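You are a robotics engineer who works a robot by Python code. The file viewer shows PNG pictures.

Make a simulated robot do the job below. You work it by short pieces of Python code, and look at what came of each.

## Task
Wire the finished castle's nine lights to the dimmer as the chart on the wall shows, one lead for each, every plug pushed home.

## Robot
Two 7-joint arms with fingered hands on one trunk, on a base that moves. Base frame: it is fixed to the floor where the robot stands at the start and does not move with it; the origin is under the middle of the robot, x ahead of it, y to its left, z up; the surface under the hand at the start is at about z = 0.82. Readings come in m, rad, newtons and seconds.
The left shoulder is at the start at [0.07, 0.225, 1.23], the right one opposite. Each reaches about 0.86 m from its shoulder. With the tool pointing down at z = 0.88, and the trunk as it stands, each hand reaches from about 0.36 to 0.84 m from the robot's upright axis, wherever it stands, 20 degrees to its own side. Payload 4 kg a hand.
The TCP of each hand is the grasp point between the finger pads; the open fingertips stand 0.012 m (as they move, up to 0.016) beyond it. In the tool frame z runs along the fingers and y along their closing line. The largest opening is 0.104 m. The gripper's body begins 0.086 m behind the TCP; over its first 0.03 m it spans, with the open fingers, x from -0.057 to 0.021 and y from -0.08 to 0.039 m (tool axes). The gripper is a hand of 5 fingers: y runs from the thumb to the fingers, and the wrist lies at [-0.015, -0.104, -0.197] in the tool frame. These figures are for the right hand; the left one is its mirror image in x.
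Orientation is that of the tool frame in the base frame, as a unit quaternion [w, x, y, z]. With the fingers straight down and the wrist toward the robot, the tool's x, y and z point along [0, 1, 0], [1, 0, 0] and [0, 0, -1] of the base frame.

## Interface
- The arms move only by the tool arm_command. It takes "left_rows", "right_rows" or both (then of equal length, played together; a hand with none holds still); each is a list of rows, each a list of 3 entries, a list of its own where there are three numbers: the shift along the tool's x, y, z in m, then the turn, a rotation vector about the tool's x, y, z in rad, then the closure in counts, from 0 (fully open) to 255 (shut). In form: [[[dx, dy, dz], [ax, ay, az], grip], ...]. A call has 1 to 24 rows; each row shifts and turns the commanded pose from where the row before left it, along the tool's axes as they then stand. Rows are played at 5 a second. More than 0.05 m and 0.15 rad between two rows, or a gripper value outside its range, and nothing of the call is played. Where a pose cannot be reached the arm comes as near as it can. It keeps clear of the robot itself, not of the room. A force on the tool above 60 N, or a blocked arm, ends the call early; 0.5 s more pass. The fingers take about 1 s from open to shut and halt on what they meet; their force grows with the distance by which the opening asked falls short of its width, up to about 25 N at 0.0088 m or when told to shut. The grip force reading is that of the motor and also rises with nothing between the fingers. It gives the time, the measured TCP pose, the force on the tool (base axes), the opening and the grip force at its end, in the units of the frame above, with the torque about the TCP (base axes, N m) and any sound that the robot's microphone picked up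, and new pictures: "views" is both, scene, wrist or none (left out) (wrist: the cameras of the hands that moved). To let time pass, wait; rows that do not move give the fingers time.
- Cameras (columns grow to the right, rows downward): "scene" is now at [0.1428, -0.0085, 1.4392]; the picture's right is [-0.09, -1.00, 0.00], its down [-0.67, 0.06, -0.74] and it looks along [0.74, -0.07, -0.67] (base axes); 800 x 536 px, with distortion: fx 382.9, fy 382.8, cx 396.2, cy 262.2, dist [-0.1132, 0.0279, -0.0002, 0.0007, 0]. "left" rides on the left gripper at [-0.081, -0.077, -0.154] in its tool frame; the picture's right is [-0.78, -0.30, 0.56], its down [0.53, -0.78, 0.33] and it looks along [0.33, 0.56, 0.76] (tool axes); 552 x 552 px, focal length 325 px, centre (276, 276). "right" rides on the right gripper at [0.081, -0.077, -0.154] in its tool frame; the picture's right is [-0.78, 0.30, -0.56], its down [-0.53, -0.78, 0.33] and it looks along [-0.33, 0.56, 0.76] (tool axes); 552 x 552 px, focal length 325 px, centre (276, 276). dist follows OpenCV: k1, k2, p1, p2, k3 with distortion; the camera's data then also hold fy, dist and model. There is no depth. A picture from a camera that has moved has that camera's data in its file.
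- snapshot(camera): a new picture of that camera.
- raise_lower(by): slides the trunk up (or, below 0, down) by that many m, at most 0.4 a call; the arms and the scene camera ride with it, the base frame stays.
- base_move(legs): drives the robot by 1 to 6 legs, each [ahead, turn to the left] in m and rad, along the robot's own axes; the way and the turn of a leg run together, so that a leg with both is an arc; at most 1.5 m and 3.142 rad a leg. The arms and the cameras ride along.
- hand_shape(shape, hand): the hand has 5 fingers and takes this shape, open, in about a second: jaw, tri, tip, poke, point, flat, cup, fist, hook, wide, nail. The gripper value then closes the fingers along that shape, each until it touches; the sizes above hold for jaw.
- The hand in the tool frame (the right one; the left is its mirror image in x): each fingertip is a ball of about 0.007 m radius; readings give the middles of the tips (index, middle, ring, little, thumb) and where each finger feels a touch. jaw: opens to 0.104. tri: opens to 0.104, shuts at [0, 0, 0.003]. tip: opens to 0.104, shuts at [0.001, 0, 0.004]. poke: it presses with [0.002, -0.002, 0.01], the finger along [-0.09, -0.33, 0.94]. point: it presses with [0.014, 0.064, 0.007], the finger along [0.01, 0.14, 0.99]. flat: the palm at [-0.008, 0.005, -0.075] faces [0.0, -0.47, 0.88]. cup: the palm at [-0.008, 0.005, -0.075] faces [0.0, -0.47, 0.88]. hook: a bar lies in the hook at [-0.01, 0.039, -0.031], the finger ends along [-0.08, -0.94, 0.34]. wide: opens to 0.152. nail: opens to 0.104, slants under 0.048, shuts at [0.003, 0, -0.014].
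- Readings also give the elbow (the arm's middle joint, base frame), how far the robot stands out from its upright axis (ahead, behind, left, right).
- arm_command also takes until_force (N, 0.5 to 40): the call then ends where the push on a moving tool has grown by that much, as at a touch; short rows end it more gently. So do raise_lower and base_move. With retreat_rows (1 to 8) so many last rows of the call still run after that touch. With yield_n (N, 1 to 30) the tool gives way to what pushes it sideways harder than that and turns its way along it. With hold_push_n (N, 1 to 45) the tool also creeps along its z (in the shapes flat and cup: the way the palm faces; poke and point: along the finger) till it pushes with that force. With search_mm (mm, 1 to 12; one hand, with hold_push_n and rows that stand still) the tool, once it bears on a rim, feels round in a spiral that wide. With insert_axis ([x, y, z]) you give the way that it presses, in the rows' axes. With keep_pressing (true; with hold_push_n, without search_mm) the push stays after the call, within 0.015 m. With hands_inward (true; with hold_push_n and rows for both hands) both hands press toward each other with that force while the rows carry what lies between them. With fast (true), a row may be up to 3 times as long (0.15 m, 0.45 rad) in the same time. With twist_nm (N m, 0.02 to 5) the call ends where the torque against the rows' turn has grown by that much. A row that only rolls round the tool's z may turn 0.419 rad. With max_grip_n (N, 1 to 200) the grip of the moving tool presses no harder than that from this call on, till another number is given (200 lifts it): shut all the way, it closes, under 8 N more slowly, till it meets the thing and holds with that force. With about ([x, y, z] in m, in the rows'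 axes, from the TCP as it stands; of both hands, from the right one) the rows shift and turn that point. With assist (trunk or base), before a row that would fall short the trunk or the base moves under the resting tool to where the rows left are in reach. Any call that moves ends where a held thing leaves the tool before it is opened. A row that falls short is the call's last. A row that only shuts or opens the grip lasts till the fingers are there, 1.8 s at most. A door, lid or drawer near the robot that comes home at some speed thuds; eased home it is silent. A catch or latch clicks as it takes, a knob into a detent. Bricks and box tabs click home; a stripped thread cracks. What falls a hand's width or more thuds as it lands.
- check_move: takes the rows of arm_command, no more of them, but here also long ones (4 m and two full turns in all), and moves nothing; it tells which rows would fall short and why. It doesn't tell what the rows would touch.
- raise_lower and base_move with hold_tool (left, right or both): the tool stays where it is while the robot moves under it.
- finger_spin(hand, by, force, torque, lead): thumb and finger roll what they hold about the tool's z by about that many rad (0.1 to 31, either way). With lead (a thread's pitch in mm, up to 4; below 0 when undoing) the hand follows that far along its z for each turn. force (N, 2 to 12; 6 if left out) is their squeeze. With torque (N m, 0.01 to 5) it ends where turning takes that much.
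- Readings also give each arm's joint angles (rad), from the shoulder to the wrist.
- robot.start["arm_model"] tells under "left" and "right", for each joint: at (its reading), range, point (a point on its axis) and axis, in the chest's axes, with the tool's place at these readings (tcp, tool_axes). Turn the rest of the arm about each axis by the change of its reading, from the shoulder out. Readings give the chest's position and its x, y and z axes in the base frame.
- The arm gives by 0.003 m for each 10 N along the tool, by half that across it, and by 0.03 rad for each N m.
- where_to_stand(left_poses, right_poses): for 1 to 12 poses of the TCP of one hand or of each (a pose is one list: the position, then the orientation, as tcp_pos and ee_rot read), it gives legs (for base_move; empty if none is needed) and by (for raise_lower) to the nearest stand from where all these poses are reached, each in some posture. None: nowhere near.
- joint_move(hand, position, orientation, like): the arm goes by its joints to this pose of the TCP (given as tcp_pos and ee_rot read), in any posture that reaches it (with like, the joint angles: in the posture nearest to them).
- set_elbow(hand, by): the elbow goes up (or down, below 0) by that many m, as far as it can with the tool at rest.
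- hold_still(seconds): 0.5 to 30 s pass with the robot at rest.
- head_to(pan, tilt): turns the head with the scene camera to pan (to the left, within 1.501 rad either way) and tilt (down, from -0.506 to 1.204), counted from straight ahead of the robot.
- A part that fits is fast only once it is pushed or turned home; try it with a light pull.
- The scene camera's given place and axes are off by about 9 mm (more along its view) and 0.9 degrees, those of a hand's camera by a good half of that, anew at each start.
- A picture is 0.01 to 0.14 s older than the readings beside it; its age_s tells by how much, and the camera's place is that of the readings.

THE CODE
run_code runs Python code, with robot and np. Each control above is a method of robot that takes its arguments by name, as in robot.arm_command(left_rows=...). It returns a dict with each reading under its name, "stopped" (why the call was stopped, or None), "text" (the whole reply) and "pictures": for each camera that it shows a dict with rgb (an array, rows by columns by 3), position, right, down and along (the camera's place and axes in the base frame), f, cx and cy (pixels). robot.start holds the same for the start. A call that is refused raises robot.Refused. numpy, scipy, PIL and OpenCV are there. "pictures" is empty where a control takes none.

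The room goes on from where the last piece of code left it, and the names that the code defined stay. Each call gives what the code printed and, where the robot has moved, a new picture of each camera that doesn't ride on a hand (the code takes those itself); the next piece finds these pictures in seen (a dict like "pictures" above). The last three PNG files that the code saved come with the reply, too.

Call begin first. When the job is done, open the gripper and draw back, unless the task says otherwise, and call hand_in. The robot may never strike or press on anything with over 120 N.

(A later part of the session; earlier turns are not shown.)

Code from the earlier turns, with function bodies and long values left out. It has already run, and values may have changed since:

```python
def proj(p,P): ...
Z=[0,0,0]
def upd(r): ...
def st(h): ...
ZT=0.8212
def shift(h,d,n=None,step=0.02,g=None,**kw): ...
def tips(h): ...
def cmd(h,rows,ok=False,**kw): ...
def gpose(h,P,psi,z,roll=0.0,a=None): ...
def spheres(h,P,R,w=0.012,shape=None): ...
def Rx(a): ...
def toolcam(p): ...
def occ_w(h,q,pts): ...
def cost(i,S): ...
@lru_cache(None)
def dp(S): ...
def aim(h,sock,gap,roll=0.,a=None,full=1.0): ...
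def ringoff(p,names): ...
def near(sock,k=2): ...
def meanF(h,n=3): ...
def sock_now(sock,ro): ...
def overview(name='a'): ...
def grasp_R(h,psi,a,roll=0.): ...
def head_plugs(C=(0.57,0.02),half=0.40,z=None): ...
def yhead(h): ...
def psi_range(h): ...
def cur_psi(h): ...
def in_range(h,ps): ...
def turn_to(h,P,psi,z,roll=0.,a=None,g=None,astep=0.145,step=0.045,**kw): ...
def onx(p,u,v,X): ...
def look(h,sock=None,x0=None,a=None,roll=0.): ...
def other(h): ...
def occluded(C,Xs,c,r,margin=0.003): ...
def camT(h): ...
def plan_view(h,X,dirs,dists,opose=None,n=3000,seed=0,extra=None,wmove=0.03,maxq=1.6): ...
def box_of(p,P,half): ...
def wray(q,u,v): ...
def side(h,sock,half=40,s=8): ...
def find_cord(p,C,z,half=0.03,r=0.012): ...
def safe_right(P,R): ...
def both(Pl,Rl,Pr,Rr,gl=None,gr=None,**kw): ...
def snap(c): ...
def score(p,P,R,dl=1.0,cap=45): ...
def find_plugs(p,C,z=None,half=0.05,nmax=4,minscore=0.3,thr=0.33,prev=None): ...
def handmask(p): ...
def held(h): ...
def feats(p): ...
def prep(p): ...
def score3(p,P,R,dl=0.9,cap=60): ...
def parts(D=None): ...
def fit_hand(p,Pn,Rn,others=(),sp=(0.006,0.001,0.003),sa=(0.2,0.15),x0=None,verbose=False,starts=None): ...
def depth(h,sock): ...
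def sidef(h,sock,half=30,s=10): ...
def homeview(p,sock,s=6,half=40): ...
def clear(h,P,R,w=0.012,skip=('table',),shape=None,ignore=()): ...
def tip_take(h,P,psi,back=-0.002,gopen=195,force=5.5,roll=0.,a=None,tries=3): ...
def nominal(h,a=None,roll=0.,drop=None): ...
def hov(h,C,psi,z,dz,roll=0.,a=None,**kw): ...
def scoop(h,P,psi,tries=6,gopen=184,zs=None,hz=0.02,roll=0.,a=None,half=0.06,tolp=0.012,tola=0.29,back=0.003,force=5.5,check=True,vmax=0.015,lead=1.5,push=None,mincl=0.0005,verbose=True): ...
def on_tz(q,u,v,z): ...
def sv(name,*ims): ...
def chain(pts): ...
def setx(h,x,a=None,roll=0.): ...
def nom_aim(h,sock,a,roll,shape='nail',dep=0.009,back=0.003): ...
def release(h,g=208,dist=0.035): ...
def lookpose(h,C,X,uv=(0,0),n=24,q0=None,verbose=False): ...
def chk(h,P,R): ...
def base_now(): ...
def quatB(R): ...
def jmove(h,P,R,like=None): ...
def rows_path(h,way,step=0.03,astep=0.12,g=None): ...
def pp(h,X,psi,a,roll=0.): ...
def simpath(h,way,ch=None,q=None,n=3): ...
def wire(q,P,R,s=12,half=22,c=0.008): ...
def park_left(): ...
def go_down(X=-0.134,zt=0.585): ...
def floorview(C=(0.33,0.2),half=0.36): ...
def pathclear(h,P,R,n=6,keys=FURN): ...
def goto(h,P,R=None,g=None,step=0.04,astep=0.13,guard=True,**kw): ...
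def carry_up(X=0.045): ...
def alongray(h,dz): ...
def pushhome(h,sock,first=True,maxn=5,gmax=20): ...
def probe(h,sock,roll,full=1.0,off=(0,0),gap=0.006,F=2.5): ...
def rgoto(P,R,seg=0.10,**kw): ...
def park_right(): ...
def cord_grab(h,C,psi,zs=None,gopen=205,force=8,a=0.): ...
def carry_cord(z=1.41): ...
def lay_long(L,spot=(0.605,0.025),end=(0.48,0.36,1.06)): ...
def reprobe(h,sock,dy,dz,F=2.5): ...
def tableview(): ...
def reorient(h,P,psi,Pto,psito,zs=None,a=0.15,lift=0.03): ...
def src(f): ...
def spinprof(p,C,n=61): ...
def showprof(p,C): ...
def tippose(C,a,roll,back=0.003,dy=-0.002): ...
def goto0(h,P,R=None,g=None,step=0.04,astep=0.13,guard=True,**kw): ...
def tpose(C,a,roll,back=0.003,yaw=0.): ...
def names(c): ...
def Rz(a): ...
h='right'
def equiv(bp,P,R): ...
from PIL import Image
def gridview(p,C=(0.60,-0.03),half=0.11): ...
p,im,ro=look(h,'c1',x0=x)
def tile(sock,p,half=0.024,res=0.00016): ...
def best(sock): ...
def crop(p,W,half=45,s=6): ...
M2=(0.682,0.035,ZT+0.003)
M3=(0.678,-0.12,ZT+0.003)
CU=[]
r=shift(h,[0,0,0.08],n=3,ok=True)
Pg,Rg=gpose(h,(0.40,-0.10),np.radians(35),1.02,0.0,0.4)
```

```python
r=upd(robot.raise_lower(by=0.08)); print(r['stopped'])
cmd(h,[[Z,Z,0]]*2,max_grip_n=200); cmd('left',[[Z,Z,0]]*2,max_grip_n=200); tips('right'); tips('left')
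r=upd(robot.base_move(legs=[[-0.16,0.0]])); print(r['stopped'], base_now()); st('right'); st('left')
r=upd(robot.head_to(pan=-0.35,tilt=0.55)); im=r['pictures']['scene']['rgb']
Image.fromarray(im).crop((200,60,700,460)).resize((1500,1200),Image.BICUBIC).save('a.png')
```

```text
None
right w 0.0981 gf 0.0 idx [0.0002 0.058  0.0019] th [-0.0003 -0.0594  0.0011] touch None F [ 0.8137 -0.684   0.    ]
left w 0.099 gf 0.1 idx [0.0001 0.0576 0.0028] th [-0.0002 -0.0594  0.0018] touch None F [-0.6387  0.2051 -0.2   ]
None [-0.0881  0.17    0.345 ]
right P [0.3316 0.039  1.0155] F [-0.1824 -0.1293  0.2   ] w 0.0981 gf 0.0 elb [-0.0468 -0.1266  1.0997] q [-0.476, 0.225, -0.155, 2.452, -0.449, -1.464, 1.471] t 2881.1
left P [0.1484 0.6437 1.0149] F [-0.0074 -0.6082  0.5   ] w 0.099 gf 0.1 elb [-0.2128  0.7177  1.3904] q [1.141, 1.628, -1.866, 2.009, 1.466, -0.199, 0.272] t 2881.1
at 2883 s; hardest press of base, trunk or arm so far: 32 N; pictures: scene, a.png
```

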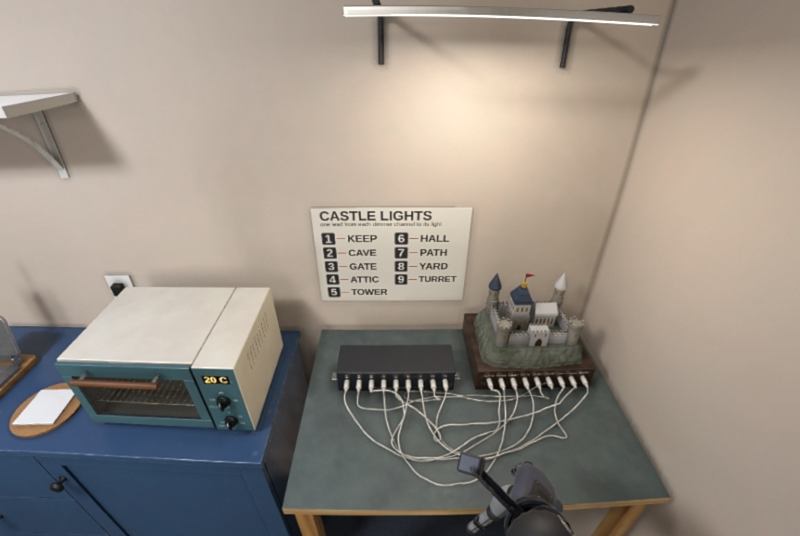

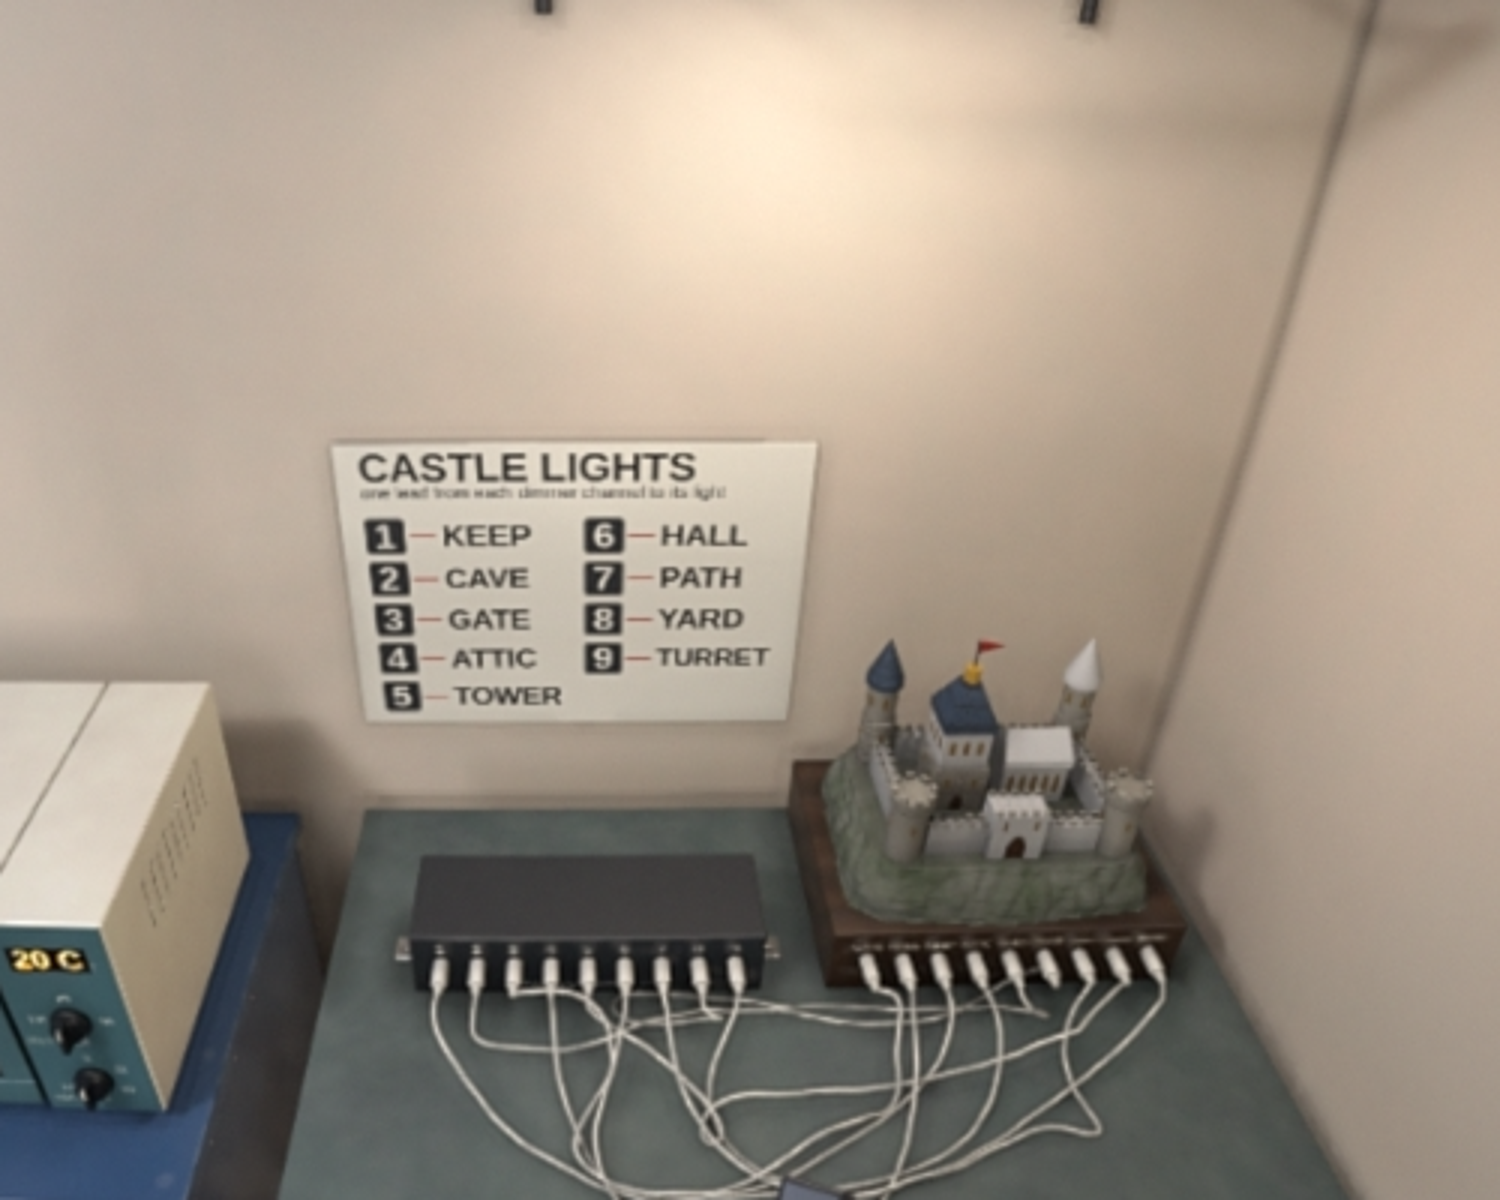

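```python
r=upd(robot.head_to(pan=-0.35,tilt=0.8)); a0=r['pictures']['scene']['rgb']
r=upd(robot.hold_still(seconds=6)); print(r.get('heard'))
a1=snap('scene')['rgb']
Image.fromarray(np.vstack([a0[190:390,310:630],a1[190:390,310:630]])).resize((1120,1400),Image.BICUBIC).save('a.png')
```

```text
None
at 2890 s; hardest press of base, trunk or arm so far: 32 N; pictures: scene, a.png
```

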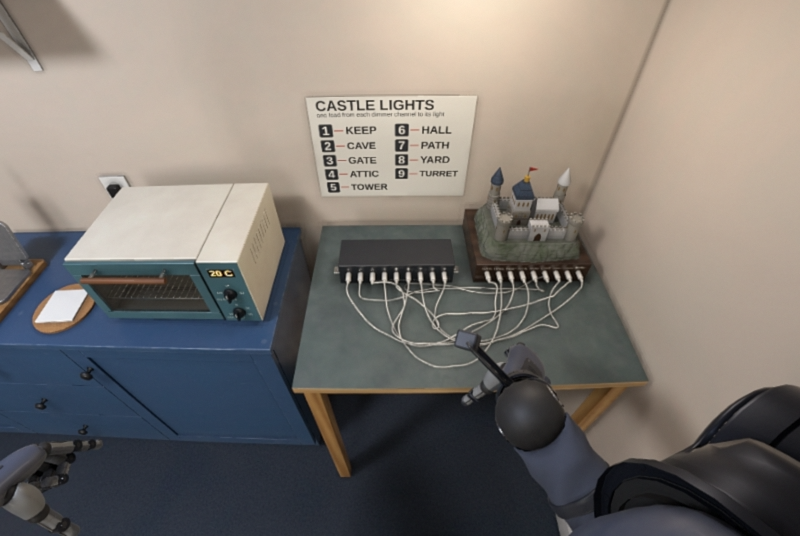

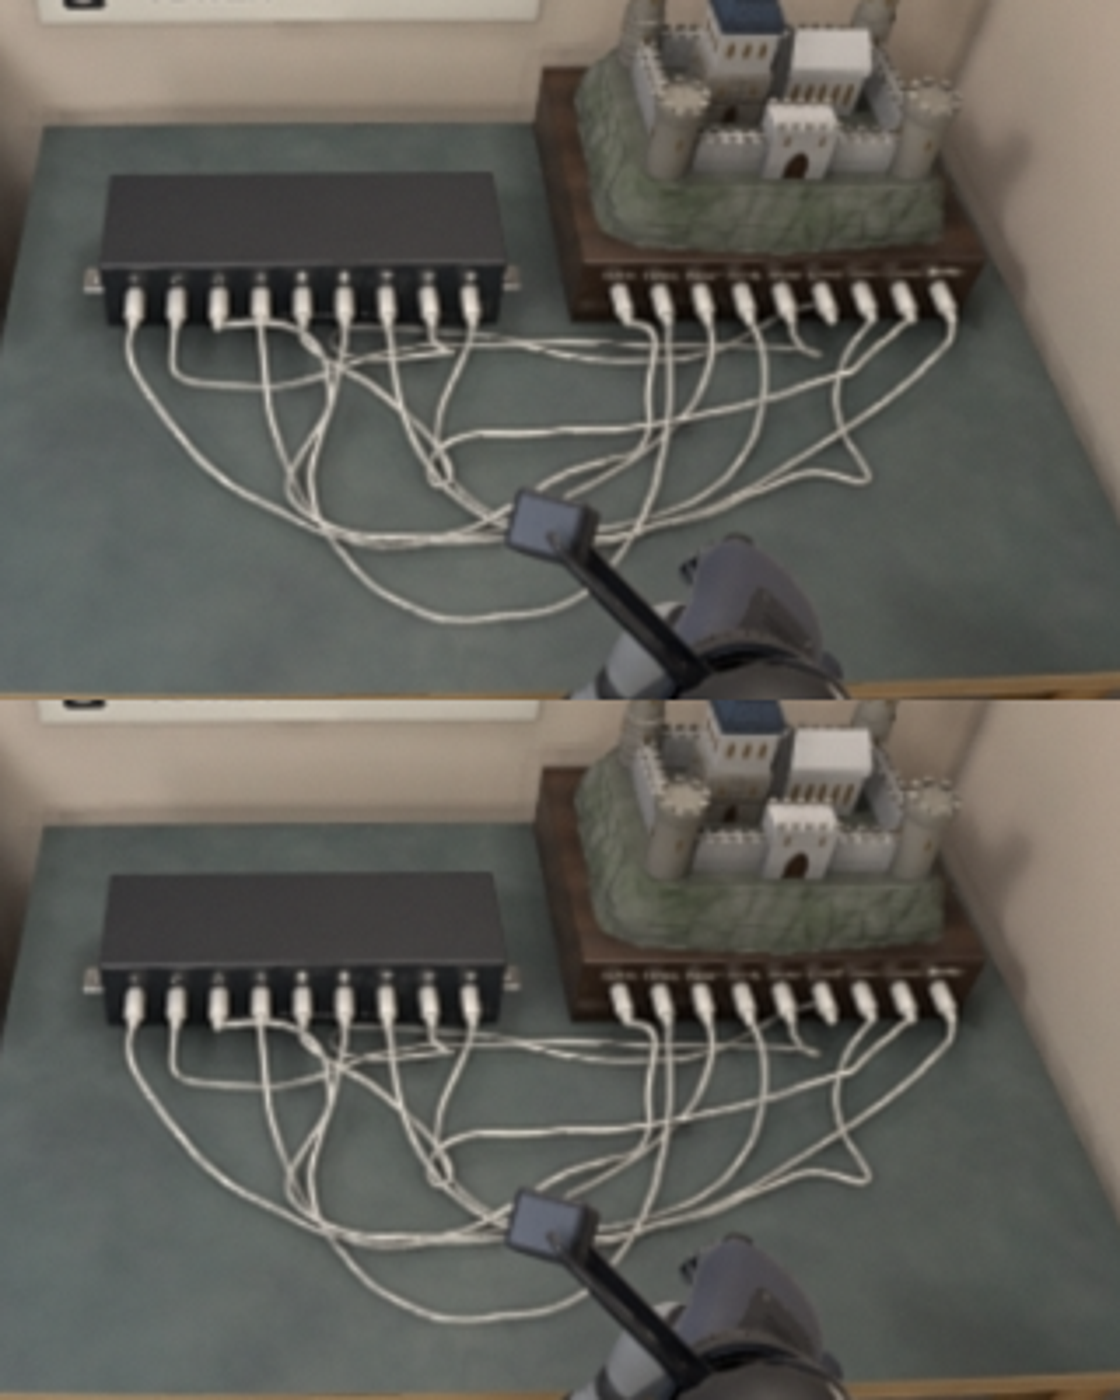

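Request:
hand_in()

```text
Handed in.
```

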